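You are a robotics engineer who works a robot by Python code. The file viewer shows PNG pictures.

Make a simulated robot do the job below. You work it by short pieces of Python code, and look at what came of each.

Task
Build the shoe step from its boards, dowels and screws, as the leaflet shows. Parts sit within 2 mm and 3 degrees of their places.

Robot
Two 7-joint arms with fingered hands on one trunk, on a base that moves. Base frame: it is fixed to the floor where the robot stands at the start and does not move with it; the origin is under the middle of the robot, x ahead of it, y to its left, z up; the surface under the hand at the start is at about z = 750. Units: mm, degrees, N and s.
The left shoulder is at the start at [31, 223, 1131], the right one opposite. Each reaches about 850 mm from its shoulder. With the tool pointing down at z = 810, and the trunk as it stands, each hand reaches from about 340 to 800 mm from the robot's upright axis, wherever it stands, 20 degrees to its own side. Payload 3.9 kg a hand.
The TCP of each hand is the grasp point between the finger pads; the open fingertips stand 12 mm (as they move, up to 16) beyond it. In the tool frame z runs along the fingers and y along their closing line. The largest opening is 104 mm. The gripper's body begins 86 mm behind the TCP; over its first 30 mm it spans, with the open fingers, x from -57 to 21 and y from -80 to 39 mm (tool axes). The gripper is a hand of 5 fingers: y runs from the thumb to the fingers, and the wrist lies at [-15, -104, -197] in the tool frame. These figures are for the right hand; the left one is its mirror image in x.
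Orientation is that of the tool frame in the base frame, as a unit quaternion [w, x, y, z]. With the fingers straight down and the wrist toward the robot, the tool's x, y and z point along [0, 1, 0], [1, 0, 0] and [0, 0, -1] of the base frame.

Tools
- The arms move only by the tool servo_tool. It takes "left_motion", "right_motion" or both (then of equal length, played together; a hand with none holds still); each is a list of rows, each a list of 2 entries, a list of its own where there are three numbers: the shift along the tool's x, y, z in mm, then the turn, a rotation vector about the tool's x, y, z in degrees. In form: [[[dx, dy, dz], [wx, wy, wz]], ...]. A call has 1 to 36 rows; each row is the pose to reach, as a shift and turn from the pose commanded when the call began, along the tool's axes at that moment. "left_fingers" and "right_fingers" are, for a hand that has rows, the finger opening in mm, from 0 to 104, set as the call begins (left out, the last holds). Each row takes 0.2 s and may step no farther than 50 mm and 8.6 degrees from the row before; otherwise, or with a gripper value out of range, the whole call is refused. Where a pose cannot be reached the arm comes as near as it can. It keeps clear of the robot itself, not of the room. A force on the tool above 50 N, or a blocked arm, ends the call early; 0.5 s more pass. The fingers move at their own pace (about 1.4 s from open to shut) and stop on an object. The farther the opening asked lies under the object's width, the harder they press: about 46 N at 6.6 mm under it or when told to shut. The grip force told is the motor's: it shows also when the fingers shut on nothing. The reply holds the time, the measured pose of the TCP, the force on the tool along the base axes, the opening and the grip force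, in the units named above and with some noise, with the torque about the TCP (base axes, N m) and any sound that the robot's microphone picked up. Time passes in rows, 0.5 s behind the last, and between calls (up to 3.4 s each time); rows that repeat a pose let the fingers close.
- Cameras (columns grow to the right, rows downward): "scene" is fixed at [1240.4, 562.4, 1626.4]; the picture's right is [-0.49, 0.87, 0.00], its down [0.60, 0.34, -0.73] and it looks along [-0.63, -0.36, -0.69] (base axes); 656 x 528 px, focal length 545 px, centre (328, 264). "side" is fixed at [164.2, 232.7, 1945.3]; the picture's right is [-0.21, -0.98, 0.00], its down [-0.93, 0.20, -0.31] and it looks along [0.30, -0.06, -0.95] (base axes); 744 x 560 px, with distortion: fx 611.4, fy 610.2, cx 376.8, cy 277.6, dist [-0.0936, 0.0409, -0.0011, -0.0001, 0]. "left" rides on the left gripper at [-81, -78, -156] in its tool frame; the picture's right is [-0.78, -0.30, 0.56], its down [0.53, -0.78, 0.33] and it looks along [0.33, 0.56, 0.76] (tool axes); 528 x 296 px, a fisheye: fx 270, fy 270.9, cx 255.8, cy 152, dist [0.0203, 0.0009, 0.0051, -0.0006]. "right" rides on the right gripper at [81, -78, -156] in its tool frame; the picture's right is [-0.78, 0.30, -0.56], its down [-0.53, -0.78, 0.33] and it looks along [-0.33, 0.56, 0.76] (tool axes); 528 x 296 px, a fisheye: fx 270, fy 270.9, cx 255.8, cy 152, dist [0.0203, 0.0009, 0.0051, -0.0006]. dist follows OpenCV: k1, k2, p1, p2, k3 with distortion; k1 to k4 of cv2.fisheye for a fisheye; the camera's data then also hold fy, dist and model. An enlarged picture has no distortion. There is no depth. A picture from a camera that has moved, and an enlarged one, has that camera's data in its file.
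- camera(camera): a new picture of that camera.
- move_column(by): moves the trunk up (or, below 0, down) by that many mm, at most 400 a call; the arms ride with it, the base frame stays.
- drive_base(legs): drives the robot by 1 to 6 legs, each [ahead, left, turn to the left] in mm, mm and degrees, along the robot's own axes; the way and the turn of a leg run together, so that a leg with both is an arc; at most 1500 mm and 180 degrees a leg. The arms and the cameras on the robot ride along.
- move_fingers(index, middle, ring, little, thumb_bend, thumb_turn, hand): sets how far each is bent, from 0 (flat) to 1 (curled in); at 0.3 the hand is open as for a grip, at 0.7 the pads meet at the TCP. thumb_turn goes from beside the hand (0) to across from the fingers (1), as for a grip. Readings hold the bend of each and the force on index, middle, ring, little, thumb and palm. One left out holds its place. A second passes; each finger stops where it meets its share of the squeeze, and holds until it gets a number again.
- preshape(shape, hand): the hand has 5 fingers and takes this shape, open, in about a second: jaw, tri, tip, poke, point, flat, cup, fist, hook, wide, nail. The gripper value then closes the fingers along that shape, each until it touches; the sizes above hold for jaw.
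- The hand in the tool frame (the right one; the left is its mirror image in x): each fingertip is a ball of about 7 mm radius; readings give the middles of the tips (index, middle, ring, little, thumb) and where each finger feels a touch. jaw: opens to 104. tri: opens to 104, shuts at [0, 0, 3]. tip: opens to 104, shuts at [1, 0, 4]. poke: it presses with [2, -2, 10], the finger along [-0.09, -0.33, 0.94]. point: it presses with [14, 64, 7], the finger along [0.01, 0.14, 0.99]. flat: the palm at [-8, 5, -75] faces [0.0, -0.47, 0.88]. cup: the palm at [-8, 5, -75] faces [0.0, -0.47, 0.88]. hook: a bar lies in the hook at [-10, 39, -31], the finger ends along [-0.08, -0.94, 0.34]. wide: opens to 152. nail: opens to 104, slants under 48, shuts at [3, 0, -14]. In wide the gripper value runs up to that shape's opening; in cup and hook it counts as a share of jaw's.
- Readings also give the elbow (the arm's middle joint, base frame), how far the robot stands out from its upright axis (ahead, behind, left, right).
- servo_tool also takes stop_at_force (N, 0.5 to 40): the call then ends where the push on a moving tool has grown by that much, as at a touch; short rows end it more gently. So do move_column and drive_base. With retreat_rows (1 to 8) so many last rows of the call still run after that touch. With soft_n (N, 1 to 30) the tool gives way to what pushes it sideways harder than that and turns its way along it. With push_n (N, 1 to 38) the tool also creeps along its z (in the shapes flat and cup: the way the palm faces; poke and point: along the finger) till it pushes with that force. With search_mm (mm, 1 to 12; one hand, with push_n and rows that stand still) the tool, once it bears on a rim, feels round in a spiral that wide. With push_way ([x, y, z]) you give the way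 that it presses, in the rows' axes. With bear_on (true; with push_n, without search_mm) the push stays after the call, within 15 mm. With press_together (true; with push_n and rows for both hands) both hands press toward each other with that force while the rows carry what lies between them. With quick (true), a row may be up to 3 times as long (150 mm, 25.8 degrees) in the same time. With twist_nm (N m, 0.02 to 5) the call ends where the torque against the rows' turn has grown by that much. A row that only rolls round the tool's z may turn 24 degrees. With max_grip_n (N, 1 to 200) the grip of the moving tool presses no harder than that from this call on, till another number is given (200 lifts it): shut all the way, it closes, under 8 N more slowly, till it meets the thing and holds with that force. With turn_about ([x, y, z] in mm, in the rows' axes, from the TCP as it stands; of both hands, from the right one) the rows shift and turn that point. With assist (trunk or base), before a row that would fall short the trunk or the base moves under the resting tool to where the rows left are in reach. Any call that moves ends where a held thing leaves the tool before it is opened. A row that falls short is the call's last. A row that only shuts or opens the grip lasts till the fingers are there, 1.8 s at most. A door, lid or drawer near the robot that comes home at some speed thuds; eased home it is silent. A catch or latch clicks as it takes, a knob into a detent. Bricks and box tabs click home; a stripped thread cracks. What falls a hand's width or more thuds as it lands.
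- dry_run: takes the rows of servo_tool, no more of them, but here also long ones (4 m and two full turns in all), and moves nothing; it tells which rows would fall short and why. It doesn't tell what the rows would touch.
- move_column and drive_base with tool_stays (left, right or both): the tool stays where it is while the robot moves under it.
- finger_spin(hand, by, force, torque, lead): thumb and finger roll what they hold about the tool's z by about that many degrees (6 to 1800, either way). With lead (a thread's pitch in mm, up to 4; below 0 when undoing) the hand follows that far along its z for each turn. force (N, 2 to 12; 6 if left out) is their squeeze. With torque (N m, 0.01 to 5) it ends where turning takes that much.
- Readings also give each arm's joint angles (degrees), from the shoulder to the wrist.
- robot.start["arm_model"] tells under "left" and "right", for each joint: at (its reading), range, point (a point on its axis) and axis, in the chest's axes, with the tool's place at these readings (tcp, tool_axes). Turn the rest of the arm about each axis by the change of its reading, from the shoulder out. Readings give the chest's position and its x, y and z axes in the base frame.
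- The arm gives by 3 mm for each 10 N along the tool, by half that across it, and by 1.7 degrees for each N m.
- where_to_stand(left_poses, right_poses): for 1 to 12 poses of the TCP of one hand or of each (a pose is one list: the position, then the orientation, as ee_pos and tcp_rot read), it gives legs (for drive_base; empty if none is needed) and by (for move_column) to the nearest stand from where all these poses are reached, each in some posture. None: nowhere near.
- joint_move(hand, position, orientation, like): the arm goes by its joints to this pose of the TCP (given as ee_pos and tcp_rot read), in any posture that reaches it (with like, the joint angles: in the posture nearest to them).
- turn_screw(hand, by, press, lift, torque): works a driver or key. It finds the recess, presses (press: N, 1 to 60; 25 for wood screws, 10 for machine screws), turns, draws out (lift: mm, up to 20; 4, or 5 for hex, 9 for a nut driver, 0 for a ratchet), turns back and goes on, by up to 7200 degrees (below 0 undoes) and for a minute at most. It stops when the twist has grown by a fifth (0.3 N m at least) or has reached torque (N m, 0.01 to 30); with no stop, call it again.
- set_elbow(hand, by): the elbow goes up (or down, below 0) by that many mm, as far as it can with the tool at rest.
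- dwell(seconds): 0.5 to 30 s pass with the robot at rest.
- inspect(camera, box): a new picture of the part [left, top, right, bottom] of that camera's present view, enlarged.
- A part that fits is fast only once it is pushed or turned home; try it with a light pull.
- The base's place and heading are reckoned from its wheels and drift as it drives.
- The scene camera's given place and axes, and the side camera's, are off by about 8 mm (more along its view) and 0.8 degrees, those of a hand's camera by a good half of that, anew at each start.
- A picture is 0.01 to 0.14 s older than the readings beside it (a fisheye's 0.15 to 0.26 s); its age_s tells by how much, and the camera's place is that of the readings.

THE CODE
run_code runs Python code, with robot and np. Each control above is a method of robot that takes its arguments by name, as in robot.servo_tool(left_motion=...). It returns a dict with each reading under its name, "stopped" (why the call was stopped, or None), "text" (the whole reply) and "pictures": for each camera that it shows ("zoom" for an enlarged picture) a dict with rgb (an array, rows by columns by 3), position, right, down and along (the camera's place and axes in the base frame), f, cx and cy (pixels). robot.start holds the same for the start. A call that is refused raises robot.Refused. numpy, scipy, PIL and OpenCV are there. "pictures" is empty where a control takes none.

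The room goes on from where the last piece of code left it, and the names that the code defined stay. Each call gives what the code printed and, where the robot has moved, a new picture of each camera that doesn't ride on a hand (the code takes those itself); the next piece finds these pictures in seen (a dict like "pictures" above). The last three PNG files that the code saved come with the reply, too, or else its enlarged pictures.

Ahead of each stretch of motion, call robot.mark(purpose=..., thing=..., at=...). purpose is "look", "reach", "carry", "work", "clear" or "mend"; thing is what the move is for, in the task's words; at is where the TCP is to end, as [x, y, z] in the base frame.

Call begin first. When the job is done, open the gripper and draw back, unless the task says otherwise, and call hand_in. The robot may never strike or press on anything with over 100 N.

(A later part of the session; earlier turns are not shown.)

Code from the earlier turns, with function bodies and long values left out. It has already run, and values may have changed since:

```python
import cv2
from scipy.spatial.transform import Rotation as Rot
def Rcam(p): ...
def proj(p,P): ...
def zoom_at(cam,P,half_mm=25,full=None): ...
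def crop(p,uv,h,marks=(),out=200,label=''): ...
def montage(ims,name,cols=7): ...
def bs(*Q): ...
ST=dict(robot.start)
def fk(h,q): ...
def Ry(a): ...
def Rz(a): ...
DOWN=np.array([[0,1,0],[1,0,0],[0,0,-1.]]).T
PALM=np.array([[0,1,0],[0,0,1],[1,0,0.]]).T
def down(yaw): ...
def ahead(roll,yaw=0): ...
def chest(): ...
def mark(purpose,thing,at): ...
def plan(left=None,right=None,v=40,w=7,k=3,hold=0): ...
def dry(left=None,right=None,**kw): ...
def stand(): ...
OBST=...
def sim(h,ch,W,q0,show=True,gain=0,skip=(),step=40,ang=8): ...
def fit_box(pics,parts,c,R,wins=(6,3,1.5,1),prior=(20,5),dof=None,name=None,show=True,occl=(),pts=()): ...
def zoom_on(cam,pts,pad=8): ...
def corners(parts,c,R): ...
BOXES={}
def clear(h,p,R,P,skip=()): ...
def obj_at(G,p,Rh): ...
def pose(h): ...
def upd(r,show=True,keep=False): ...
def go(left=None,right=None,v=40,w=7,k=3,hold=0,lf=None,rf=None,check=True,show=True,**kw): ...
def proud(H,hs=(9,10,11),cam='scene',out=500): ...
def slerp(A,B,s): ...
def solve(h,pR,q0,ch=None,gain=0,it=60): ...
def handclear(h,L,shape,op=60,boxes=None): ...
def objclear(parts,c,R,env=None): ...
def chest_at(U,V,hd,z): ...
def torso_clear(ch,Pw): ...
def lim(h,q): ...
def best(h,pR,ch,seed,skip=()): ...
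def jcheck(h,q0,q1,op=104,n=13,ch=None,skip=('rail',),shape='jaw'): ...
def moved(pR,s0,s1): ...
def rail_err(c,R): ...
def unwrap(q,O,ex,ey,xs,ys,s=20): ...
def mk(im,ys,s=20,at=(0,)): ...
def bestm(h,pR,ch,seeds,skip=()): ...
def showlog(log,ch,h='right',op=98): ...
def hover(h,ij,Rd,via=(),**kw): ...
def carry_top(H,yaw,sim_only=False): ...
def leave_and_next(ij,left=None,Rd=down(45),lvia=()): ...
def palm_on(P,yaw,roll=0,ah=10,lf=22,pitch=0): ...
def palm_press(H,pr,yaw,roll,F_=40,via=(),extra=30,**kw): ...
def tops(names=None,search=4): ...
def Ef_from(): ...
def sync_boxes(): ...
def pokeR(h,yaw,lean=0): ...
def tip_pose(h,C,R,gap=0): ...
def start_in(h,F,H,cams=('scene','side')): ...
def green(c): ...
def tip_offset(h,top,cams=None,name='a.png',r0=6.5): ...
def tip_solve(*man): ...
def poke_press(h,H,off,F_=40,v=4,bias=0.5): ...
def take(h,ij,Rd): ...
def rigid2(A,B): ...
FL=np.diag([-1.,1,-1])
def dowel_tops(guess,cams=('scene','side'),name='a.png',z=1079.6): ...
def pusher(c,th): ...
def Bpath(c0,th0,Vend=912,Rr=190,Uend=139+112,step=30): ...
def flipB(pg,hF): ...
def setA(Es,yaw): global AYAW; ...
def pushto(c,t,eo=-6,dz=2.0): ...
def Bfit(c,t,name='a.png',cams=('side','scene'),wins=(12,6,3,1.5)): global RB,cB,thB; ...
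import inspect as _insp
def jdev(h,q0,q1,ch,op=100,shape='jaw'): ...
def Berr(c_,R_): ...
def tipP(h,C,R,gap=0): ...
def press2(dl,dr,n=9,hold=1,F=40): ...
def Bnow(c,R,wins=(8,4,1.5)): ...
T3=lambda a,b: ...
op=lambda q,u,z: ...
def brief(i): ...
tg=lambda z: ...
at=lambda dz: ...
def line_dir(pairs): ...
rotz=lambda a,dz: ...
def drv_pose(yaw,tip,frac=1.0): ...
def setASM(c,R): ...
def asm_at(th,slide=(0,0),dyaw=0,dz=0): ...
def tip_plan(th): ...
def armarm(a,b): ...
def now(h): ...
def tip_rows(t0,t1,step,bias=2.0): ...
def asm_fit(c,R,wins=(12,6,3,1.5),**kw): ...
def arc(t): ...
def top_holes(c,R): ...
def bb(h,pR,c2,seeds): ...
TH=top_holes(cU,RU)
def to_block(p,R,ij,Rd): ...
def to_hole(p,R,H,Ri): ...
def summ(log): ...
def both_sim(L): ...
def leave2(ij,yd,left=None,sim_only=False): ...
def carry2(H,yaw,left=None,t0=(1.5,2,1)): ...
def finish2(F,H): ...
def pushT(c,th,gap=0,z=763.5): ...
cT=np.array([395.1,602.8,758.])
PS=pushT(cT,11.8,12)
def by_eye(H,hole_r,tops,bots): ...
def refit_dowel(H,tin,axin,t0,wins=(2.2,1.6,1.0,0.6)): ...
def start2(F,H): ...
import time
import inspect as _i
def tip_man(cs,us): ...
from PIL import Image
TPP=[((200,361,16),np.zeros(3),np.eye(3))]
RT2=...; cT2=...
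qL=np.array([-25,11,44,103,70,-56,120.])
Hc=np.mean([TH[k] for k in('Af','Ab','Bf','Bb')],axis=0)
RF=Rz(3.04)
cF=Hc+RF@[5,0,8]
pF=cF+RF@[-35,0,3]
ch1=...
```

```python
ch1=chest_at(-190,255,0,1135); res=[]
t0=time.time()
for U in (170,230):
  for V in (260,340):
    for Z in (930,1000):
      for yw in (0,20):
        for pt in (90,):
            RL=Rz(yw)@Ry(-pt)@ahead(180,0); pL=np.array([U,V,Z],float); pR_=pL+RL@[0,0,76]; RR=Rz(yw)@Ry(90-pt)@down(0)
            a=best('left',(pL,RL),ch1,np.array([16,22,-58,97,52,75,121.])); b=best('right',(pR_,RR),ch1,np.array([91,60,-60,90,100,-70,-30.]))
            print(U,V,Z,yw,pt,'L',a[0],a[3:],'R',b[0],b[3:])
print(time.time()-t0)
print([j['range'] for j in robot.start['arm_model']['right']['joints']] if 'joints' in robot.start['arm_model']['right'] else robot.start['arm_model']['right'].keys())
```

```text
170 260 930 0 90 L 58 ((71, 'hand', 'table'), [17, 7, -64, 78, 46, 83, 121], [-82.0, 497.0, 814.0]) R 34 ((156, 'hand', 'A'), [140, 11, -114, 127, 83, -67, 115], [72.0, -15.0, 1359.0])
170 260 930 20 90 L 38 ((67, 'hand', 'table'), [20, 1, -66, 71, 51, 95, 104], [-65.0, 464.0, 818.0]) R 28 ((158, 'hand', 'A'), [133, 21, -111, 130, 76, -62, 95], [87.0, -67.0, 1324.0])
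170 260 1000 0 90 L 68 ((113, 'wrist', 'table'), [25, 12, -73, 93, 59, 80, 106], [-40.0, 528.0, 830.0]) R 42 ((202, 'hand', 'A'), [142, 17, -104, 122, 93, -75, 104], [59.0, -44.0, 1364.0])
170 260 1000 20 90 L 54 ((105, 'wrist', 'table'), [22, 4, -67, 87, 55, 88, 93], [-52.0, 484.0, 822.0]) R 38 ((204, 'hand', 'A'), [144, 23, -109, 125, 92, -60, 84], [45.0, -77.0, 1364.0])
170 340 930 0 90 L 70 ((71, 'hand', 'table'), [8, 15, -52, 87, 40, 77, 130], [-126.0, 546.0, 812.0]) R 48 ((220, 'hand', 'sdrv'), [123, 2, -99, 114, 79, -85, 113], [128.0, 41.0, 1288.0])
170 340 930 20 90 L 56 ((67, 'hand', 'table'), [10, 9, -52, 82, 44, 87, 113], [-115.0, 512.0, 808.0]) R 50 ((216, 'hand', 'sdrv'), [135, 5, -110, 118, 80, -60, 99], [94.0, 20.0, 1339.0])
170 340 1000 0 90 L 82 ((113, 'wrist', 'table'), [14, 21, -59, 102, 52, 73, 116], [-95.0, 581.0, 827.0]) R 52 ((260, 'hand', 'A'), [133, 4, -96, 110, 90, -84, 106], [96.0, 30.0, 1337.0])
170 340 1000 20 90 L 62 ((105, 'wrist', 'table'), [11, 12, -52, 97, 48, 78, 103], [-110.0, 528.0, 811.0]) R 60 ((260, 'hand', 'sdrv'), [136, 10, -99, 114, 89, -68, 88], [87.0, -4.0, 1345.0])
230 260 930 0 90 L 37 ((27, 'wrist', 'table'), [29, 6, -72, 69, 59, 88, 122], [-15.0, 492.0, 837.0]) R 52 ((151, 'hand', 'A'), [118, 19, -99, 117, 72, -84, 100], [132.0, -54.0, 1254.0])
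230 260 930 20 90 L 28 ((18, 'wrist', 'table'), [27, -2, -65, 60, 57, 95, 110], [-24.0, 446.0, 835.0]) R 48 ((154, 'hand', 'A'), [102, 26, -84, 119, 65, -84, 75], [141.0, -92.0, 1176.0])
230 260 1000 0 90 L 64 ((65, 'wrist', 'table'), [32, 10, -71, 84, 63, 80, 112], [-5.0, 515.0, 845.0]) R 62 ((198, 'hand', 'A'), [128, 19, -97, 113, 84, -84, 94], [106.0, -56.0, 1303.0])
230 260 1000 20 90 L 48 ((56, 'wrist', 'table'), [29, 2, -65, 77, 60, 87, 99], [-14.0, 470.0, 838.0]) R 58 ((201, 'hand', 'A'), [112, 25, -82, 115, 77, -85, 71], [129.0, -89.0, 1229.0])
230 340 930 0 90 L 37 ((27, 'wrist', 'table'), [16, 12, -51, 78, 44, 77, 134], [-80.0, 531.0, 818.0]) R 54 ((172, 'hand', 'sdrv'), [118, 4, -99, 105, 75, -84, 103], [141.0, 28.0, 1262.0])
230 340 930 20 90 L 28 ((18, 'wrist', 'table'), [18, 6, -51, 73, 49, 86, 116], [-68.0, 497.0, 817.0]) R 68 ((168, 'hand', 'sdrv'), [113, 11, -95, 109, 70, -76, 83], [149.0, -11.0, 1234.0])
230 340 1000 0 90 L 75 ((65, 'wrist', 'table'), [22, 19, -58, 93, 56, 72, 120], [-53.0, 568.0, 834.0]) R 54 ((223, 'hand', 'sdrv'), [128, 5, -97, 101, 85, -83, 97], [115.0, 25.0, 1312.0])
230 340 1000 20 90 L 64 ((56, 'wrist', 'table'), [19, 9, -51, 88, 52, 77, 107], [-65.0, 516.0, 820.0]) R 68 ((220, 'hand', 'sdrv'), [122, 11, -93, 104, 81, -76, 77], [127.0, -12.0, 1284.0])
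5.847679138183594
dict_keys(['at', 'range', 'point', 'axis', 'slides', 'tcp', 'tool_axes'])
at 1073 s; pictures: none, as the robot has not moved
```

```python
print(np.array(robot.start['arm_model']['right']['range']).tolist())
for seed in ([128,10,-95,108,85,-76,85],[100,25,-80,110,60,-90,80]):
  for gain in (0,0.03,0.1):
    pH=np.array([200,340,1076.]); RH=down(12); q0,e=solve('right',(pH,RH),np.array(seed,float),ch1)
    W=[(pH,RH),(pH+[0,-40,70],Ry(-10)@RH),(np.array([240,130,1130.]),Rz(8)@Ry(-50)@down(0)),(np.array([275,-40,1060.]),ahead(0,3)),(pF+[0,0,20],ahead(0,3))]
    q,log=sim('right',ch1,W,q0,show=False,gain=gain,skip=('A','B','shelf','rail'))
    print(seed,gain,summ(log),max(l[4] for l in log),min(torso_clear(ch1,l[3]) for l in log))
showlog(log,ch1)
```

```text
[[-66.0, 170.0], [-23.0, 147.0], [-147.0, 147.0], [2.0, 144.0], [-164.0, 164.0], [-115.0, 115.0], [-172.0, 172.0]]
[128, 10, -95, 108, 85, -76, 85] 0 ((65, 'elbow', 'handrail'), 3, np.float64(72.7), [89, 73, -134, 117, -79, -92, 143], array([ -50., -276., 1107.])) 45.10251380796043 45
[128, 10, -95, 108, 85, -76, 85] 0.03 ((60, 'elbow', 'handrail'), 3, np.float64(72.7), [84, 74, -128, 117, -80, -90, 143], array([ -57., -278., 1101.])) 45.05129596987286 45
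[128, 10, -95, 108, 85, -76, 85] 0.1 ((59, 'elbow', 'handrail'), 3, np.float64(72.7), [82, 74, -126, 117, -81, -89, 143], array([ -59., -278., 1099.])) 45.01772996588845 45
[100, 25, -80, 110, 60, -90, 80] 0 ((40, 'elbow', 'handrail'), 3, np.float64(72.7), [53, 77, -92, 117, -85, -81, 142], array([ -89., -282., 1068.])) 43.50050504113547 45
[100, 25, -80, 110, 60, -90, 80] 0.03 ((53, 'elbow', 'handrail'), 3, np.float64(72.7), [75, 75, -118, 117, -82, -87, 142], array([ -67., -280., 1090.])) 44.81079059809079 45
[100, 25, -80, 110, 60, -90, 80] 0.1 ((58, 'elbow', 'handrail'), 3, np.float64(72.7), [82, 74, -125, 117, -81, -89, 143], array([ -59., -279., 1098.])) 45.01170609040095 45
[ 200.  327. 1099.] [127  11 -90 110  82 -84  90] elb [ 114.  -11. 1307.] dq 2 (262, 'hand', 'sdrv') 113 [242] 0.0
[ 200.  313. 1123.] [129  13 -89 112  82 -85  89] elb [ 104.  -25. 1319.] dq 2 (284, 'hand', 'sdrv') 110 [248] 0.0
[ 200.  300. 1146.] [132  16 -88 114  81 -86  88] elb [  93.  -38. 1329.] dq 2 (307, 'hand', 'sdrv') 110 [257] 0.0
[ 207.  272. 1143.] [133  21 -90 122  74 -85  92] elb [  85.  -68. 1325.] dq 8 (310, 'hand', 'sdrv') 88 [229] 0.0
[ 213.  243. 1141.] [133  27 -92 130  66 -85  96] elb [  77.  -98. 1319.] dq 8 (315, 'hand', 'sdrv') 68 [202] 0.0
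[ 220.  215. 1138.] [132  32 -95 137  56 -86  99] elb [  68. -126. 1307.] dq 9 (312, 'elbow', 'handrail') 50 [175] 0.0
[ 227.  187. 1135.] [131  37 -98 141  47 -86 100] elb [  60. -151. 1292.] dq 9 (284, 'elbow', 'handrail') 45 [150] 8.1
[ 233.  158. 1133.] [128  42 -99 141  41 -85  98] elb [  54. -173. 1273.] dq 6 (255, 'elbow', 'handrail') 58 [127] 34.6
[ 240.  130. 1130.] [124  49 -99 141  32 -82  94] elb [  44. -200. 1242.] dq 9 (214, 'elbow', 'handrail') 75 [108] 57.3
[ 246.  102. 1118.] [ 115   58 -102  141   12  -73   94] elb [  20. -235. 1196.] dq 19 (156, 'elbow', 'handrail') 107 [86] 72.7
[ 252.   73. 1107.] [ 100   69 -111  141  -33  -66  110] elb [ -23. -266. 1139.] dq 45 (94, 'elbow', 'handrail') 134 [71] 66.2
[ 258.   45. 1095.] [  96   72 -117  141  -49  -73  115] elb [ -40. -274. 1127.] dq 16 (80, 'elbow', 'handrail') 134 [63] 41.8
[ 263.   17. 1083.] [  94   75 -120  141  -57  -76  118] elb [ -60. -280. 1122.] dq 7 (71, 'elbow', 'handrail') 137 [68] 10.6
[ 269.  -12. 1072.] [  91   77 -121  136  -67  -79  124] elb [ -70. -283. 1116.] dq 10 (65, 'elbow', 'handrail') 158 [85] 0.0
[ 275.  -40. 1060.] [  87   76 -123  128  -76  -85  132] elb [ -67. -282. 1110.] dq 9 (62, 'elbow', 'handrail') 189 [108] 0.0
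[ 280.  -59. 1032.] [  85   75 -124  123  -79  -87  138] elb [ -65. -281. 1104.] dq 5 (60, 'elbow', 'handrail') 208 [96] 0.0
[ 285.  -78. 1005.] [  82   74 -125  117  -81  -89  143] elb [ -59. -279. 1098.] dq 5 (58, 'elbow', 'handrail') 227 [91] 0.0
at 1073 s; pictures: none, as the robot has not moved
```

```python
def pit(phi,yaw=0): return Rz(yaw)@Ry(-phi)@down(0)
GT=(np.array([0,-3,35.]),ahead(0,0).T)   # board in right hand (nominal)
def envT():
    e={k:BOXES[k] for k in('A','B','rail','shelf')}
    e['sdrv']=((34,34,130),np.array([416,325,881.]),np.eye(3)); e['drv']=((70,70,160),np.array([496,330,897.]),np.eye(3)); return e
for st in [(-190,255,0),(-220,255,0)]:
  ch1=chest_at(*st,1135)
  for seed in ([128,10,-95,108,85,-76,85],[100,25,-80,110,60,-90,80]):
    pH=np.array([200,340,1076.]); RH=down(12); q0,e=solve('right',(pH,RH),np.array(seed,float),ch1)
    W=[(pH,RH),(pH+[5,-5,60],pit(4,12)),(np.array([280,300,1160.]),pit(30,12)),(np.array([350,200,1130.]),pit(62,8)),(np.array([345,60,1100.]),pit(86,3)),(np.array([305,-60,1050.]),pit(90,3)),(pF+[0,0,20],ahead(0,3))]
    q,log=sim('right',ch1,W,q0,show=False,gain=0.03)
    print(st,seed,summ(log),max(l[4] for l in log),min(torso_clear(ch1,l[3]) for l in log),min(objclear(TPP,*obj_at(GT,l[0],l[1]),env=envT()) for l in log[:-2]))
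showlog(log,ch1,op=16)
```

```text
(-190, 255, 0) [128, 10, -95, 108, 85, -76, 85] ((23, 'wrist', 'A'), 3, np.float64(0.0), [97, 70, -144, 117, -77, -96, 144], array([ -34., -271., 1121.])) 12.104060999778028 111 (64, 'B')
(-190, 255, 0) [100, 25, -80, 110, 60, -90, 80] ((23, 'wrist', 'A'), 5, np.float64(0.0), [95, 70, -141, 117, -78, -95, 144], array([ -38., -272., 1118.])) 12.237444420924831 111 (64, 'B')
(-220, 255, 0) [128, 10, -95, 108, 85, -76, 85] ((23, 'wrist', 'A'), 5, np.float64(0.0), [97, 66, -142, 112, -73, -95, 146], array([ -44., -262., 1122.])) 11.968009310487473 134 (64, 'B')
(-220, 255, 0) [100, 25, -80, 110, 60, -90, 80] ((23, 'wrist', 'A'), 15, np.float64(0.0), [88, 69, -131, 112, -76, -90, 145], array([ -61., -269., 1106.])) 11.992870097127955 138 (64, 'B')
[ 202.  338. 1106.] [120   9 -85 102  78 -88  82] elb [ 103.   -2. 1275.] dq 2 (259, 'elbow', 'A') 149 [248] 0.0
[ 205.  335. 1136.] [123  10 -83 101  79 -89  81] elb [  96.   -5. 1289.] dq 2 (274, 'elbow', 'A') 150 [264] 0.0
[ 224.  326. 1142.] [123  12 -85 104  73 -86  82] elb [  94.  -19. 1289.] dq 6 (278, 'elbow', 'A') 147 [262] 0.0
[ 242.  318. 1148.] [123  15 -87 107  66 -84  84] elb [  92.  -32. 1287.] dq 6 (281, 'elbow', 'A') 145 [260] 0.0
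[ 261.  309. 1154.] [123  17 -89 109  59 -82  85] elb [  90.  -45. 1284.] dq 7 (283, 'elbow', 'A') 143 [258] 0.0
[ 280.  300. 1160.] [122  19 -91 112  51 -80  88] elb [  90.  -57. 1279.] dq 8 (279, 'fore', 'A') 142 [257] 0.0
[ 294.  280. 1154.] [121  23 -94 116  41 -79  92] elb [  89.  -76. 1268.] dq 9 (252, 'wrist', 'A') 138 [240] 0.0
[ 308.  260. 1148.] [118  26 -97 119  30 -79  95] elb [  88.  -93. 1254.] dq 10 (222, 'wrist', 'A') 139 [223] 0.0
[ 322.  240. 1142.] [ 116   29 -101  121   18  -79   99] elb [  87. -109. 1238.] dq 11 (192, 'wrist', 'A') 146 [203] 0.0
[ 336.  220. 1136.] [ 113   32 -104  122    6  -79  102] elb [  85. -124. 1220.] dq 11 (160, 'wrist', 'A') 155 [185] 0.0
[ 350.  200. 1130.] [ 110   34 -108  122   -6  -79  106] elb [  83. -137. 1201.] dq 11 (128, 'wrist', 'A') 167 [167] 0.0
[ 349.  165. 1122.] [ 107   39 -111  123  -17  -81  109] elb [  70. -161. 1183.] dq 11 (94, 'wrist', 'A') 170 [139] 0.0
[ 348.  130. 1115.] [ 104   44 -114  124  -29  -82  113] elb [  56. -183. 1166.] dq 11 (64, 'wrist', 'A') 178 [115] 0.0
[ 346.   95. 1108.] [ 101   48 -117  122  -41  -83  118] elb [  40. -201. 1151.] dq 11 (40, 'wrist', 'A') 191 [98] 0.0
[ 345.   60. 1100.] [  98   52 -120  119  -51  -85  123] elb [  26. -215. 1137.] dq 10 (23, 'wrist', 'A') 207 [87] 0.0
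[ 335.   30. 1088.] [  97   57 -122  119  -56  -85  127] elb [   5. -232. 1132.] dq 5 (34, 'wrist', 'A') 214 [85] 0.0
[ 325.    0. 1075.] [  96   61 -124  119  -61  -84  131] elb [ -17. -247. 1127.] dq 5 (41, 'cam', 'A') 221 [93] 0.0
[ 315.  -30. 1062.] [  95   65 -126  117  -67  -84  136] elb [ -39. -259. 1123.] dq 5 (50, 'cam', 'A') 232 [104] 0.0
[ 305.  -60. 1050.] [  94   69 -128  115  -71  -84  141] elb [ -58. -268. 1120.] dq 5 (71, 'cam', 'A') 246 [102] 0.0
[ 295.  -69. 1028.] [  91   69 -130  114  -74  -87  143] elb [ -60. -269. 1113.] dq 2 (75, 'elbow', 'handrail') 246 [96] 0.0
[ 285.  -78. 1005.] [  88   69 -131  112  -76  -90  145] elb [ -61. -269. 1106.] dq 3 (71, 'elbow', 'handrail') 246 [96] 0.0
at 1073 s; pictures: none, as the robot has not moved
```

```python
cT=cT2; S1=(-210,255,0); s0=(*stand()[0],stand()[1])
WR=moved((np.array([190,210,1215.]),down(15)),S1,s0); print(WR[0])
p,R=pose('right'); l,RL=pose('left')
P0=pushT(cT,11.8,12)
Lr=[(p+[0,0,40],R),(p+[30,50,130],slerp(R,WR[1],0.2)),(np.array([370,0,1190.]),slerp(R,WR[1],0.6)),WR]
Ll=[(np.r_[P0[0][:2]+[4,0],830],P0[1]),P0]
L=plan(Ll,Lr,v=45,w=7,k=3); print(len(L['left']))
o=both_sim(L); dry(left=Ll,right=Lr,v=45)
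print(min(torso_clear(chest(),l_[3]) for l_ in o['right']))
```

```text
[ 360.35  200.57 1215.  ]
15
left ((52, 'hand', 'table'), 21, np.float64(0.0), [60, 41, -45, 42, 95, -81, -88], array([ 207.,  676., 1001.]))
right ((62, 'wrist', 'handrail'), 4, np.float64(0.0), [112, 23, -56, 105, 82, -111, 63], array([ 273.,  -90., 1241.]))
arm-arm (330, 'upper', 'upper')
dry 15 rows: ['every row is in reach']
170
at 1073 s; pictures: scene, side
```

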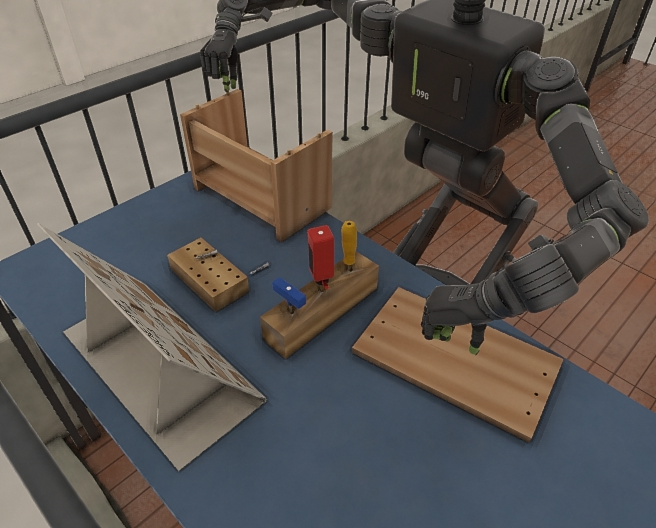

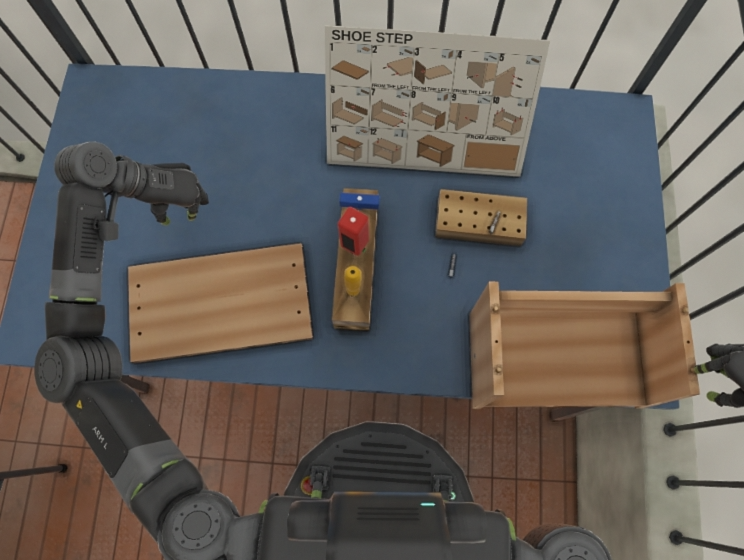

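```python
WR=moved((np.array([190,50,1140.]),down(18)),S1,s0)
Lr=[(p+[0,0,40],R),(p+[25,50,105],slerp(R,WR[1],0.2)),(np.array([345,-60,1135.]),slerp(R,WR[1],0.6)),WR]
L=plan(Ll,Lr,v=40,w=7,k=3); o=both_sim(L)
mark('reach','top board',P0[0])
upd(robot.preshape(shape='jaw',hand='left'),False); print(ST['left_fingertips'],ST['left_finger_gap'])
go(left=[Ll[0],(P0[0]+[0,0,4],P0[1])],right=Lr,v=40,lf=104)
print(ST['left_fingertips'])
```

```text
left ((52, 'hand', 'table'), 21, np.float64(0.0), [60, 41, -45, 42, 95, -81, -88], array([ 207.,  676., 1001.]))
right ((60, 'wrist', 'handrail'), 12, np.float64(0.0), [96, 54, -47, 121, 86, -102, 44], array([ 187., -233., 1153.]))
arm-arm (330, 'upper', 'upper')
[[-6.1, 53.0, 3.8], [11.6, 51.7, 3.5], [27.4, 51.4, 1.7], [43.1, 49.2, -14.8], [-1.0, -58.8, 2.8]] 95.6
t=1077.3  
left p [514.7 627.5 767.5] read-p [ 0.6 -0.6  1.9] dR [0.2 0.1 0. ] F [-0.3 -0.9 -1. ] M [-0.   -0.02 -0.01] gap 97.9 grip 0.0 ff [0.1, 0.0, 0.0, 0.0, 0.0, 0.1] q [59, 42, -43, 44, 94, -82, -86] elb [ 206.  678. 1001.]
right p [ 359.5   40.6 1140. ] read-p [-0.6  3.5  0.8] dR [-0.1  0.1  0.2] F [-0.1  0.1  0.2] M [-0.01 -0.   -0.01] gap 34.1 grip 0.0 ff [0.0, 0.0, 0.0, 0.0, 0.0, 0.0] q [97, 55, -49, 121, 86, -101, 45] elb [ 186. -237. 1157.]
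[[-7.8, 54.2, 3.6], [11.3, 59.2, 4.0], [26.8, 58.9, 0.7], [43.5, 56.9, -18.6], [-0.7, -60.9, 1.2]]
at 1077 s; pictures: scene, side
```

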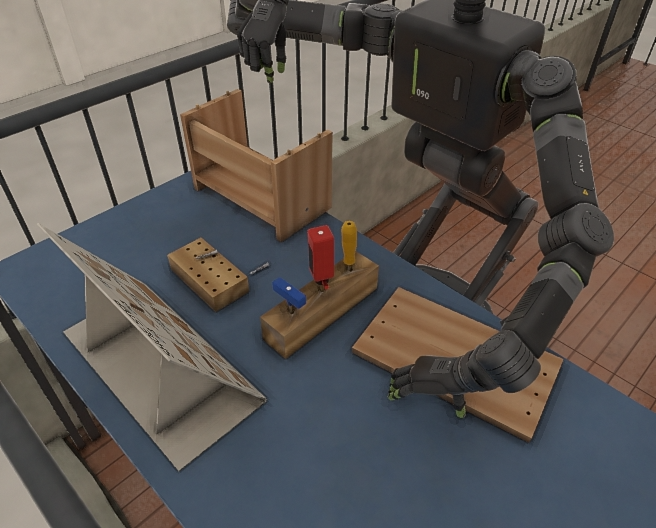

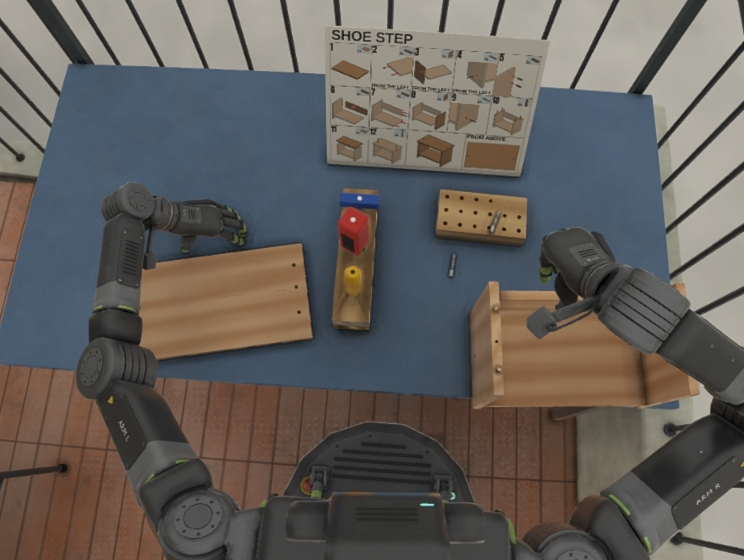

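```python
cE=np.array([262,587,758.])
W=[pushT(cT,11.8,4),pushT(cT,11.8,0)]+[pushT(cT+(cE-cT)*s,11.8+(1-11.8)*min(1,s*1.15)) for s in np.linspace(0.125,1,8)]
print(np.round(W[-1][0],1)); mark('work','top board',W[-1][0])
L=plan(W,None,v=12,k=2); both_sim(L)
go(left=W,v=12,k=2,hold=1)
cT3,RT3=fit_box([zoom_on(k,corners(TPP,cE,Rz(1)@FL)) for k in('side','scene')],TPP,cE,Rz(1)@FL,name='a.png',wins=(14,8,4,2,1),dof=[1,1,0,0,0,1])
print(np.degrees(np.arctan2(-RT3[0,1],RT3[1,1])))
```

```text
[372.  588.6 763.5]
left ((52, 'hand', 'table'), 33, np.float64(0.0), [34, 62, -38, 88, 102, -74, -78], array([  85.,  755., 1000.]))
t=1081.2  
left p [372.  588.6 763.5] read-p [ 0.4 -2.5  2. ] dR [-0.2  0.1 -0.1] F [ 2.5 -0.7 -0.7] M [-0.   -0.03  0.01] gap 91.3 grip 0.1 ff [1.7, 0.1, 0.0, 0.0, 1.3, 0.0] q [35, 62, -39, 88, 103, -74, -78] elb [ 88. 755. 998.]
fit c [266.81 585.9  758.  ] axes [[-0.9997, -0.0255, 0.0], [-0.0255, 0.9997, 0.0], [0.0, 0.0, -1.0]] n/med [(315, 0.46), (275, 0.15)]
1.463456049844635
at 1082 s; pictures: scene, side, a.png
```

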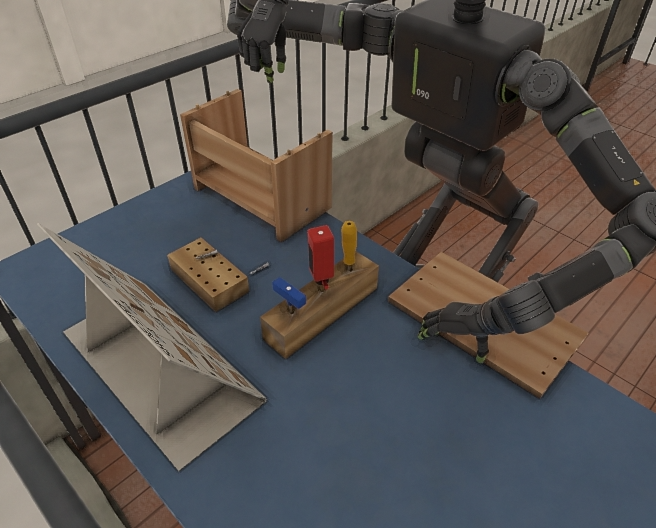

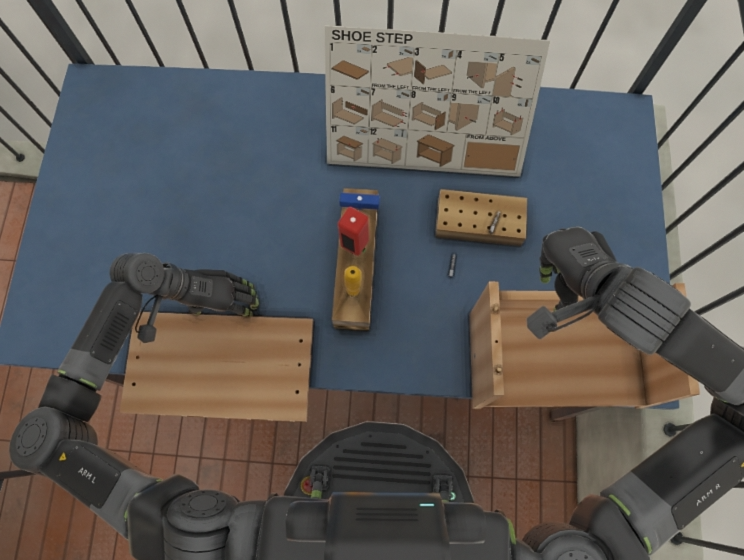

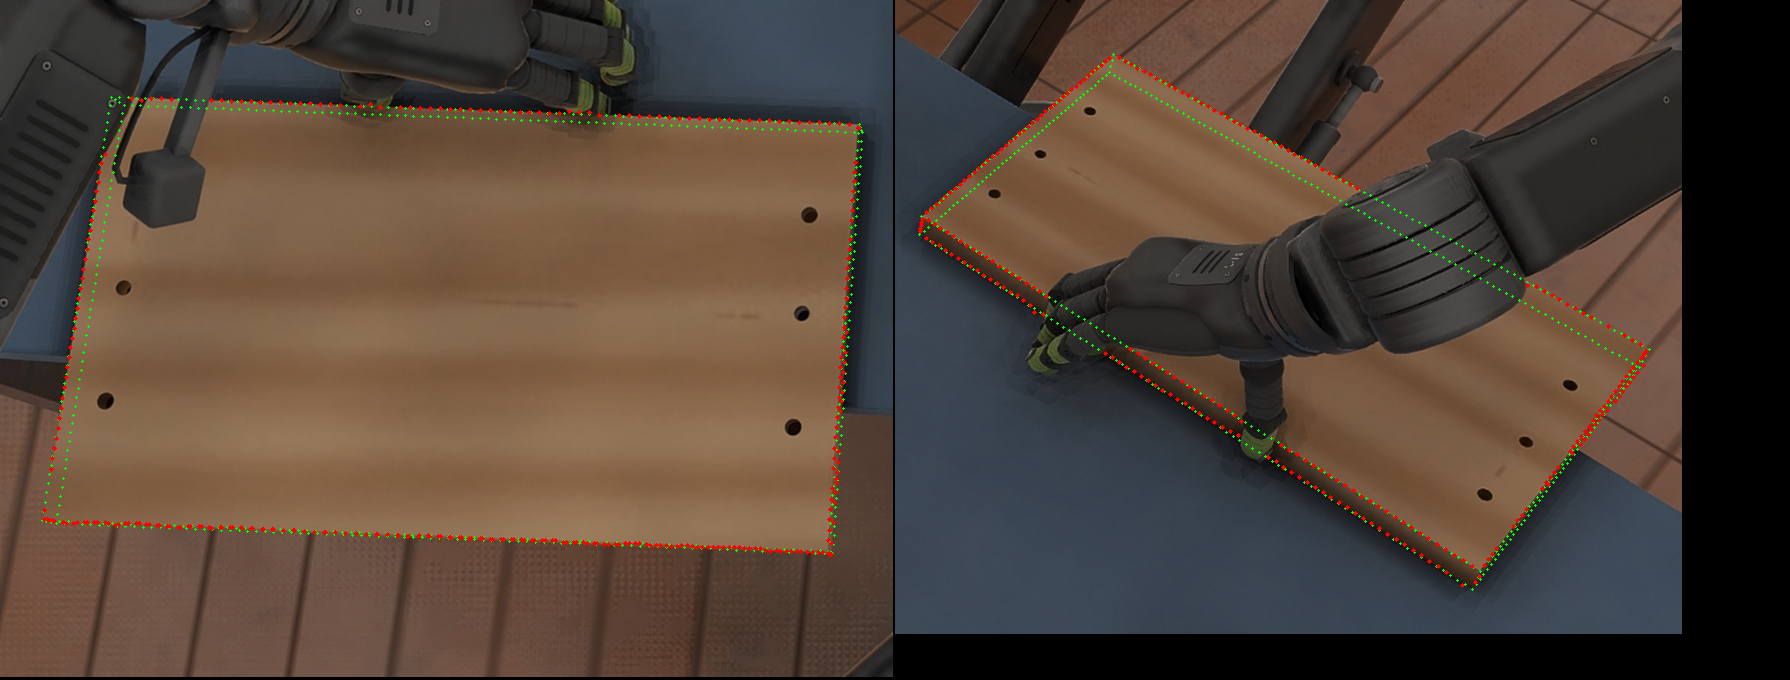

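```python
ims=[]
for V in (380,800):
    X=np.array([238,V,750.]); 
    for cam in ('side','scene'):
        q=zoom_at(cam,bs(X),25); k=q['f']/((bs(X)-q['position'])@Rcam(q))[2]; uv=proj(q,bs(X))[0]
        half=20; out=400; s=out/(2*half*k); im=crop(q,uv,half*k,[],out,cam)
        for U,col in ((233,(255,0,0)),(238,(0,255,0)),(243,(0,255,255))):
            for u in (proj(q,bs(np.array([[U,V+d,750] for d in np.linspace(-20,20,15)])))-uv)*s+out/2-0.5: cv2.circle(im,(int(round(u[0])),int(round(u[1]))),1,col,-1)
        ims.append(im)
montage(ims,'a.png',4)
```

```text
at 1085 s; pictures: a.png
```

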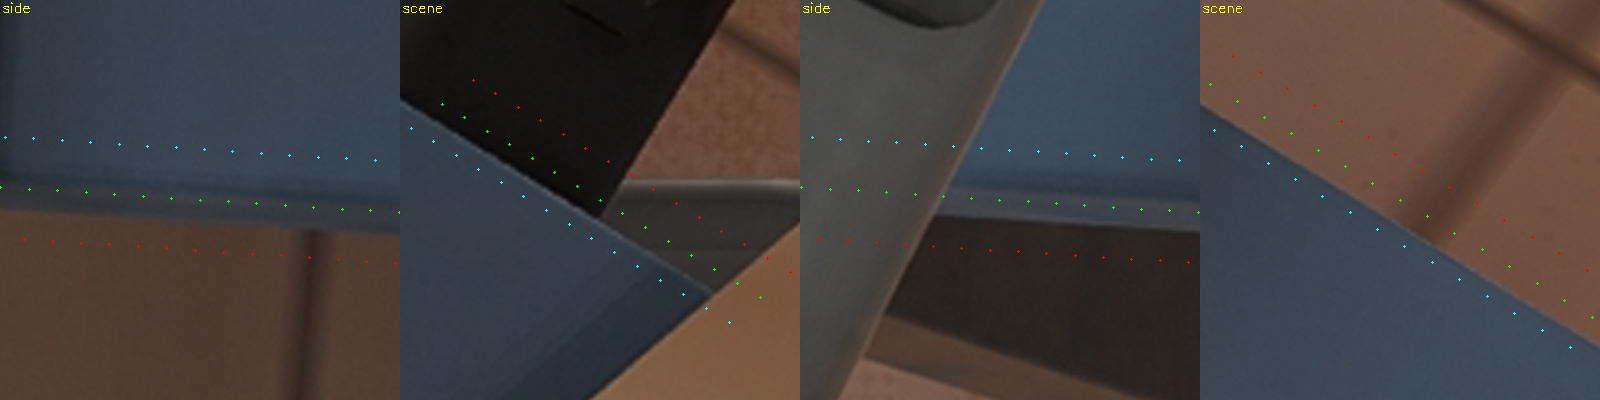

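```python
ch1=chest_at(*S1,1135)
l,RL=pose('left'); Lup=(l+[10,0,150],RL)
qa,log=sim('left',chest(),[(l,RL),Lup],np.array(ST['left_joint angles']),show=False); print(qa.round(0))
La=moved(Lup,s0,S1); print(La[0])
BOXES['top']=(TPP[0][0],np.array([258,586,758.]),Rz(1.4)@FL)
RG=ahead(180,-8); pG=np.array([217,586,755.]); pre=pG-RG[:,2]*95
for gain in (0,0.05):
  for mid in (np.array([230,640,960.]),np.array([260,600,930.])):
    W=[La,(mid,ahead(-90,-25)@Rot.from_rotvec([0,0,0]).as_matrix()),(np.array([150,610,860.]),ahead(-150,-12)),(pre,RG)]
    q,log=sim('left',ch1,W,qa,show=False,gain=gain)
    print(gain,mid,summ(log),min(lim('left',x[2]) for x in log),max(x[4] for x in log),min(torso_clear(ch1,x[3]) for x in log))
showlog(log,ch1,'left',64)
print(best('left',(pre,RG),ch1,qL),best('left',(pG,RG),ch1,qL,skip=('top',)))
```

```text
[ 49.  66. -35.  94. 108. -88. -65.]
[209.69 598.11 913.5 ]
0 [230. 640. 960.] ((63, 'hand', 'top'), 3, np.float64(0.0), [-45, 57, -1, 126, 161, 25, 67], array([-304.,  751.,  999.])) 3 20.70440749149893 145
0 [260. 600. 930.] ((63, 'hand', 'top'), 3, np.float64(0.0), [-45, 57, -1, 126, 161, 25, 67], array([-304.,  751.,  999.])) 3 15.26915168317305 142
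0.05 [230. 640. 960.] ((63, 'hand', 'top'), 3, np.float64(0.0), [-45, 57, -1, 126, 161, 25, 67], array([-304.,  751.,  999.])) 3 20.70456279675252 145
0.05 [260. 600. 930.] ((63, 'hand', 'top'), 3, np.float64(0.0), [-45, 57, -1, 126, 161, 25, 67], array([-304.,  751.,  999.])) 3 21.545206069243292 142
[212. 598. 914.] [ 51  71 -41  93 116 -81 -65] elb [ -82.  784. 1061.] dq 5 (186, 'hand', 'top') 330 [132] 0.0
[215. 598. 915.] [ 47  73 -39  92 122 -76 -64] elb [ -94.  787. 1062.] dq 5 (186, 'hand', 'top') 335 [129] 0.0
[217. 598. 916.] [ 43  75 -38  91 128 -71 -64] elb [-105.  791. 1065.] dq 5 (185, 'hand', 'top') 339 [127] 0.0
[220. 598. 917.] [ 39  77 -37  91 134 -66 -64] elb [-117.  794. 1069.] dq 6 (184, 'hand', 'top') 343 [125] 0.0
[222. 599. 918.] [ 34  79 -36  91 142 -61 -65] elb [-128.  797. 1073.] dq 7 (181, 'hand', 'top') 346 [123] 0.0
[225. 599. 918.] [ 29  81 -34  92 150 -55 -67] elb [-138.  799. 1079.] dq 8 (177, 'hand', 'top') 349 [121] 0.0
[227. 599. 919.] [ 23  82 -33  93 160 -50 -71] elb [-147.  802. 1086.] dq 9 (173, 'hand', 'top') 351 [121] 0.0
[230. 599. 920.] [  3  79 -12  94 160 -47 -68] elb [-162.  799. 1064.] dq 21 (161, 'wrist', 'top') 349 [120] 0.0
[232. 599. 921.] [ -7  75  -1  96 161 -43 -65] elb [-178.  794. 1043.] dq 10 (149, 'wrist', 'top') 344 [121] 0.0
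[235. 599. 922.] [-13  70   5  98 161 -39 -62] elb [-193.  787. 1022.] dq 6 (138, 'wrist', 'top') 336 [121] 0.0
[237. 599. 923.] [-16  66   9 101 161 -34 -59] elb [-208.  778. 1002.] dq 4 (129, 'wrist', 'top') 326 [123] 0.0
[240. 599. 923.] [-18  61  12 103 161 -29 -56] elb [-221.  768.  982.] dq 5 (120, 'wrist', 'top') 314 [124] 0.0
[242. 599. 924.] [-20  57  13 106 161 -23 -54] elb [-234.  755.  964.] dq 5 (114, 'wrist', 'top') 301 [127] 0.0
[245. 599. 925.] [-21  52  14 109 161 -17 -52] elb [-244.  741.  946.] dq 6 (109, 'wrist', 'top') 284 [129] 0.0
[247. 600. 926.] [-21  48  14 112 161 -11 -50] elb [-253.  725.  928.] dq 6 (106, 'wrist', 'top') 265 [122] 0.0
[250. 600. 927.] [-20  44  14 115 161  -4 -48] elb [-260.  707.  910.] dq 6 (104, 'wrist', 'top') 245 [116] 0.0
[252. 600. 928.] [-20  39  13 118 161   3 -47] elb [-264.  687.  893.] dq 7 (103, 'wrist', 'top') 223 [111] 0.0
[255. 600. 928.] [-18  34  12 121 161  10 -47] elb [-265.  665.  875.] dq 7 (104, 'wrist', 'top') 200 [108] 0.0
[257. 600. 929.] [-16  29  11 123 161  18 -46] elb [-262.  639.  858.] dq 7 (105, 'wrist', 'top') 176 [107] 0.0
[260. 600. 930.] [-14  23  10 125 160  25 -46] elb [-256.  609.  841.] dq 7 (107, 'hand', 'top') 151 [107] 0.0
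[246. 601. 921.] [-17  23  10 128 161  29 -41] elb [-270.  610.  845.] dq 5 (96, 'hand', 'top') 147 [93] 0.0
[232. 602. 912.] [-20  25   9 130 161  34 -32] elb [-283.  622.  855.] dq 8 (86, 'hand', 'top') 148 [81] 0.0
[219. 604. 904.] [-23  29   8 133 161  38 -22] elb [-293.  640.  870.] dq 10 (76, 'hand', 'top') 147 [68] 0.0
[205. 605. 895.] [-27  35   7 135 161  43 -10] elb [-301.  666.  891.] dq 11 (70, 'hand', 'top') 149 [55] 0.0
[191. 606. 886.] [-31  42   5 137 161  47   4] elb [-303.  698.  921.] dq 13 (66, 'hand', 'top') 144 [44] 0.0
[178. 608. 878.] [-35  50   4 138 161  50  19] elb [-297.  731.  958.] dq 15 (66, 'hand', 'top') 142 [35] 0.0
[164. 609. 869.] [-41  59   5 140 161  51  34] elb [-285.  759.  999.] dq 15 (69, 'hand', 'top') 143 [34] 0.0
[150. 610. 860.] [-49  66   8 141 161  51  48] elb [-272.  778. 1036.] dq 14 (75, 'hand', 'top') 145 [34] 0.0
[143. 607. 834.] [-48  63   5 138 161  45  53] elb [-282.  772. 1027.] dq 5 (66, 'hand', 'top') 149 [17] 0.0
[136. 605. 808.] [-47  61   3 134 161  39  58] elb [-291.  765. 1018.] dq 6 (63, 'hand', 'top') 155 [5] 0.0
[130. 602. 781.] [-46  59   1 131 161  32  63] elb [-298.  759. 1009.] dq 6 (67, 'hand', 'top') 161 [13] 0.0
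[123. 599. 755.] [-45  57  -1 126 161  25  67] elb [-304.  751.  999.] dq 6 (74, 'hand', 'top') 167 [34] 0.0
(34, 17, 151, (74, 'hand', 'top'), [-36, 12, 22, 126, 45, -41, 152], [-371.0, 552.0, 875.0]) (48, 24, 95, (59, 'hand', 'table'), [-14, 2, 23, 118, 35, -55, 147], [-263.0, 498.0, 815.0])
at 1085 s; pictures: none, as the robot has not moved
```

```python
for tgt in [(pre,RG),(pre+[0,0,40],RG),(pre+[10,0,90],Ry(-10)@RG),(pre+[30,0,130],Ry(-15)@RG)]:
    b=best('left',tgt,ch1,qL); q1=np.array(b[4],float); print(np.round(tgt[0]),b,jdev('left',qa,q1,ch1))
q1=np.array(best('left',(pre,RG),ch1,qL)[4],float)
jcheck('left',qa,q1,op=90,ch=ch1,skip=())
```

```text
[123. 599. 755.] (34, 17, 151, (74, 'hand', 'top'), [-36, 12, 22, 126, 45, -41, 152], [-371.0, 552.0, 875.0]) (177, 684, 752)
[123. 599. 795.] (20, 10, 153, (76, 'hand', 'top'), [-36, 12, 25, 133, 44, -48, 156], [-371.0, 554.0, 876.0]) (178, 723, 791)
[133. 599. 845.] (16, 8, 193, (75, 'hand', 'top'), [-40, 19, 24, 136, 44, -34, 162], [-382.0, 592.0, 899.0]) (175, 761, 833)
[153. 599. 885.] (12, 6, 194, (78, 'hand', 'top'), [-36, 20, 25, 138, 44, -35, 164], [-364.0, 596.0, 887.0]) (173, 793, 849)
[211. 598. 909.] minz 905 minV 533 elb [ -69.  774. 1043.] (181, 'hand', 'top') 322
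[208. 562. 882.] minz 877 minV 500 elb [ -67.  762. 1013.] (151, 'hand', 'top') 309
[204. 526. 859.] minz 851 minV 472 elb [-71. 749. 983.] (123, 'hand', 'top') 294
[200. 492. 841.] minz 827 minV 451 elb [-82. 735. 952.] (97, 'hand', 'top') 275
[197. 462. 828.] minz 806 minV 432 elb [-99. 719. 924.] (72, 'hand', 'top') 255
[197. 440. 819.] minz 784 minV 421 elb [-122.  702.  899.] (49, 'hand', 'top') 235
[199. 428. 812.] minz 764 minV 421 elb [-150.  684.  877.] (27, 'hand', 'top') 214
[202. 429. 805.] minz 747 minV 417 elb [-183.  664.  861.] (6, 'hand', 'top') 195
[202. 442. 798.] minz 732 minV 424 elb [-219.  644.  851.] (-14, 'hand', 'top') 179
[198. 469. 788.] minz 715 minV 449 elb [-257.  622.  847.] (-30, 'hand', 'top') 165
[184. 506. 776.] minz 703 minV 490 elb [-296.  600.  850.] (-3, 'hand', 'top') 153
[159. 552. 763.] minz 694 minV 528 elb [-335.  577.  860.] (34, 'hand', 'top') 130
[122. 601. 753.] minz 688 minV 561 elb [-372.  554.  876.] (76, 'hand', 'top') 108
at 1085 s; pictures: none, as the robot has not moved
```

```python
def jclear(h,q0,q1,ch,op=80,n=13,boxes=None):
    m=(999,); hm=999
    for s in np.linspace(0,1,n):
        q=q0+(q1-q0)*s; t,R_,P,A=fk(h,q); p_=ch[0]+ch[1]@t; Rw=ch[1]@R_; Pw=ch[0]+P@ch[1].T
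        m=min(m,clear(h,p_,Rw,Pw)); hm=min(hm,handclear(h,[(p_,Rw)],'jaw',op,boxes)[0])
    return m,hm
def fkw(h,q,ch):
    t,R_,P,A=fk(h,q); return ch[0]+ch[1]@t,ch[1]@R_
pre0=(pre+[-5,0,8],RG); q1,e=solve('left',pre0,np.array([-32,8,24,126,42,-45,150.]),ch1); print(q1.round(0),e)
res=[]
for s in (0.5,0.6):
  qm=qa+(q1-qa)*s; pm,Rm=fkw('left',qm,ch1)
  for U in (130,170,210):
    for V in (520,590):
      for Z in (860,900,940):
        q,e=solve('left',(np.array([U,V,Z],float),Rm),qm,ch1,it=20)
        if e>1: continue
        a=jclear('left',qa,q,ch1); b=jclear('left',q,q1,ch1)
        res.append((min(a[1],b[1]),s,U,V,Z,q.round(0).astype(int).tolist(),a,b,jdev('left',qa,q,ch1)[0],jdev('left',q,q1,ch1)[0]))
for r in sorted(res,reverse=True)[:10]: print(r)
```

```text
[-36.   9.  24. 128.  46. -44. 149.] 1.7919128706480442e-13
(-7, 0.6, 130, 590, 940, [-19, 48, 40, 116, 103, -78, 57], ((139, 'hand', 'top'), 108), ((42, 'hand', 'top'), -7), 54, 26)
(-9, 0.6, 210, 590, 940, [2, 51, 22, 104, 98, -77, 58], ((137, 'hand', 'top'), 107), ((-1, 'hand', 'top'), -9), 41, 52)
(-9, 0.6, 210, 590, 900, [0, 49, 20, 101, 97, -75, 53], ((97, 'hand', 'top'), 67), ((-11, 'hand', 'top'), -9), 40, 50)
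(-9, 0.6, 210, 590, 860, [-1, 46, 17, 98, 96, -72, 47], ((57, 'hand', 'top'), 27), ((-24, 'hand', 'top'), -9), 44, 51)
(-9, 0.6, 210, 520, 940, [5, 46, 16, 114, 89, -75, 68], ((137, 'hand', 'top'), 107), ((8, 'hand', 'top'), -9), 27, 45)
(-9, 0.6, 210, 520, 900, [1, 44, 14, 112, 88, -71, 63], ((97, 'hand', 'top'), 67), ((0, 'hand', 'top'), -9), 19, 39)
(-9, 0.6, 210, 520, 860, [-1, 42, 12, 108, 87, -68, 57], ((57, 'hand', 'top'), 27), ((-12, 'hand', 'top'), -9), 22, 35)
(-9, 0.6, 170, 590, 940, [-9, 50, 31, 110, 101, -77, 58], ((137, 'hand', 'top'), 107), ((20, 'hand', 'top'), -9), 47, 38)
(-9, 0.6, 170, 590, 900, [-11, 48, 28, 108, 99, -74, 52], ((97, 'hand', 'top'), 67), ((12, 'hand', 'top'), -9), 48, 37)
(-9, 0.6, 170, 590, 860, [-12, 46, 24, 104, 99, -71, 46], ((57, 'hand', 'top'), 27), ((-1, 'hand', 'top'), -9), 51, 38)
at 1085 s; pictures: none, as the robot has not moved
```

```python
S1=(-240,255,0); ch1=chest_at(*S1,1135)
print(best('left',(pG,RG),ch1,qL,skip=('top',)))
La=moved((l+[5,0,150],RL),s0,S1); print(La[0])
res=[]
for pe_ in ([105,599,800],[100,599,770],[110,599,830]):
  pre0=(np.array(pe_,float),RG); q1,e=solve('left',pre0,np.array([-28,8,24,126,42,-48,148.]),ch1); print(q1.round(0),e)
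  for s in (0.5,0.6):
    qm=qa+(q1-qa)*s; pm,Rm=fkw('left',qm,ch1)
    for U in (90,130):
      for V in (560,600):
        for Z in (860,900):
          q,e=solve('left',(np.array([U,V,Z],float),Rm),qm,ch1,it=20)
          if e>1: continue
          a=jclear('left',qa,q,ch1); b=jclear('left',q,q1,ch1)
          res.append((min(a[1],b[1]),pe_,s,U,V,Z,q.round(0).astype(int).tolist(),a,b,jdev('left',qa,q,ch1)[0],jdev('left',q,q1,ch1)[0]))
for r in sorted(res,reverse=True)[:24]: print(r)
```

```text
(48, 24, 94, (59, 'hand', 'table'), [-8, 2, 22, 114, 33, -57, 148], [-261.0, 497.0, 808.0])
[174.69 598.08 913.5 ]
[-31.   8.  27. 133.  44. -54. 153.] 2.9681163842826513e-13
[-32.   7.  25. 128.  45. -48. 149.] 2.5566071849604793e-13
[-29.   9.  29. 137.  43. -60. 157.] 3.9644775111416034e-13
(28, [110, 599, 830], 0.6, 90, 560, 900, [-18, 42, 35, 120, 95, -78, 54], ((114, 'hand', 'top'), 79), ((80, 'hand', 'top'), 28), 53, 27)
(24, [110, 599, 830], 0.6, 90, 600, 900, [-18, 43, 38, 113, 99, -81, 49], ((114, 'hand', 'top'), 79), ((76, 'hand', 'top'), 24), 58, 18)
(23, [110, 599, 830], 0.5, 90, 560, 900, [-12, 49, 29, 115, 99, -81, 32], ((125, 'hand', 'top'), 86), ((69, 'hand', 'top'), 23), 34, 43)
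(21, [110, 599, 830], 0.6, 90, 560, 860, [-20, 40, 31, 116, 93, -74, 48], ((78, 'hand', 'top'), 45), ((67, 'hand', 'top'), 21), 56, 30)
(19, [110, 599, 830], 0.6, 130, 560, 900, [-9, 44, 27, 114, 92, -78, 55], ((104, 'hand', 'top'), 70), ((61, 'hand', 'top'), 19), 38, 36)
(19, [110, 599, 830], 0.6, 90, 600, 860, [-20, 42, 34, 110, 97, -78, 43], ((78, 'hand', 'top'), 44), ((64, 'hand', 'top'), 19), 60, 26)
(19, [105, 599, 800], 0.6, 90, 560, 900, [-20, 42, 35, 119, 96, -76, 54], ((112, 'hand', 'top'), 78), ((72, 'hand', 'top'), 19), 54, 25)
(18, [105, 599, 800], 0.6, 90, 600, 900, [-20, 44, 38, 113, 100, -79, 48], ((112, 'hand', 'top'), 78), ((70, 'hand', 'top'), 18), 59, 17)
(17, [110, 599, 830], 0.5, 90, 600, 900, [-13, 51, 32, 109, 102, -84, 26], ((124, 'hand', 'top'), 85), ((64, 'hand', 'top'), 17), 37, 34)
(17, [105, 599, 800], 0.6, 90, 600, 860, [-21, 42, 34, 109, 99, -76, 42], ((76, 'hand', 'top'), 44), ((60, 'hand', 'top'), 17), 61, 19)
(16, [110, 599, 830], 0.5, 90, 560, 860, [-14, 48, 25, 112, 97, -77, 26], ((86, 'hand', 'top'), 49), ((57, 'hand', 'top'), 16), 35, 43)
(16, [105, 599, 800], 0.6, 90, 560, 860, [-22, 41, 31, 116, 95, -72, 47], ((77, 'hand', 'top'), 44), ((62, 'hand', 'top'), 16), 56, 27)
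(16, [100, 599, 770], 0.6, 90, 600, 900, [-21, 44, 38, 112, 102, -77, 48], ((110, 'hand', 'top'), 77), ((65, 'hand', 'top'), 16), 60, 16)
(16, [100, 599, 770], 0.6, 90, 600, 860, [-22, 43, 34, 109, 101, -74, 42], ((75, 'hand', 'top'), 43), ((56, 'hand', 'top'), 16), 62, 17)
(15, [100, 599, 770], 0.6, 90, 560, 900, [-21, 43, 35, 119, 98, -74, 53], ((110, 'hand', 'top'), 78), ((67, 'hand', 'top'), 15), 55, 23)
(14, [100, 599, 770], 0.6, 90, 560, 860, [-23, 41, 31, 115, 97, -70, 47], ((75, 'hand', 'top'), 43), ((58, 'hand', 'top'), 14), 57, 24)
(13, [110, 599, 830], 0.5, 130, 560, 900, [-1, 50, 20, 109, 97, -81, 33], ((119, 'hand', 'top'), 82), ((51, 'hand', 'top'), 13), 21, 53)
(12, [110, 599, 830], 0.6, 130, 600, 900, [-9, 46, 31, 108, 97, -80, 50], ((103, 'hand', 'top'), 70), ((55, 'hand', 'top'), 12), 50, 35)
(11, [110, 599, 830], 0.5, 90, 600, 860, [-14, 49, 28, 106, 101, -81, 21], ((86, 'hand', 'top'), 48), ((52, 'hand', 'top'), 11), 39, 40)
(10, [105, 599, 800], 0.5, 90, 560, 900, [-13, 50, 29, 115, 100, -79, 31], ((123, 'hand', 'top'), 85), ((59, 'hand', 'top'), 10), 35, 40)
(9, [105, 599, 800], 0.5, 90, 600, 900, [-14, 51, 32, 108, 104, -83, 26], ((123, 'hand', 'top'), 85), ((56, 'hand', 'top'), 9), 38, 32)
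(8, [105, 599, 800], 0.5, 90, 600, 860, [-15, 50, 28, 105, 102, -79, 20], ((84, 'hand', 'top'), 48), ((45, 'hand', 'top'), 8), 40, 35)
(7, [110, 599, 830], 0.6, 130, 560, 860, [-11, 42, 24, 111, 91, -75, 50], ((64, 'hand', 'top'), 30), ((45, 'hand', 'top'), 7), 44, 32)
(7, [105, 599, 800], 0.5, 90, 560, 860, [-16, 48, 25, 112, 99, -75, 26], ((85, 'hand', 'top'), 48), ((49, 'hand', 'top'), 7), 36, 42)
at 1085 s; pictures: none, as the robot has not moved
```

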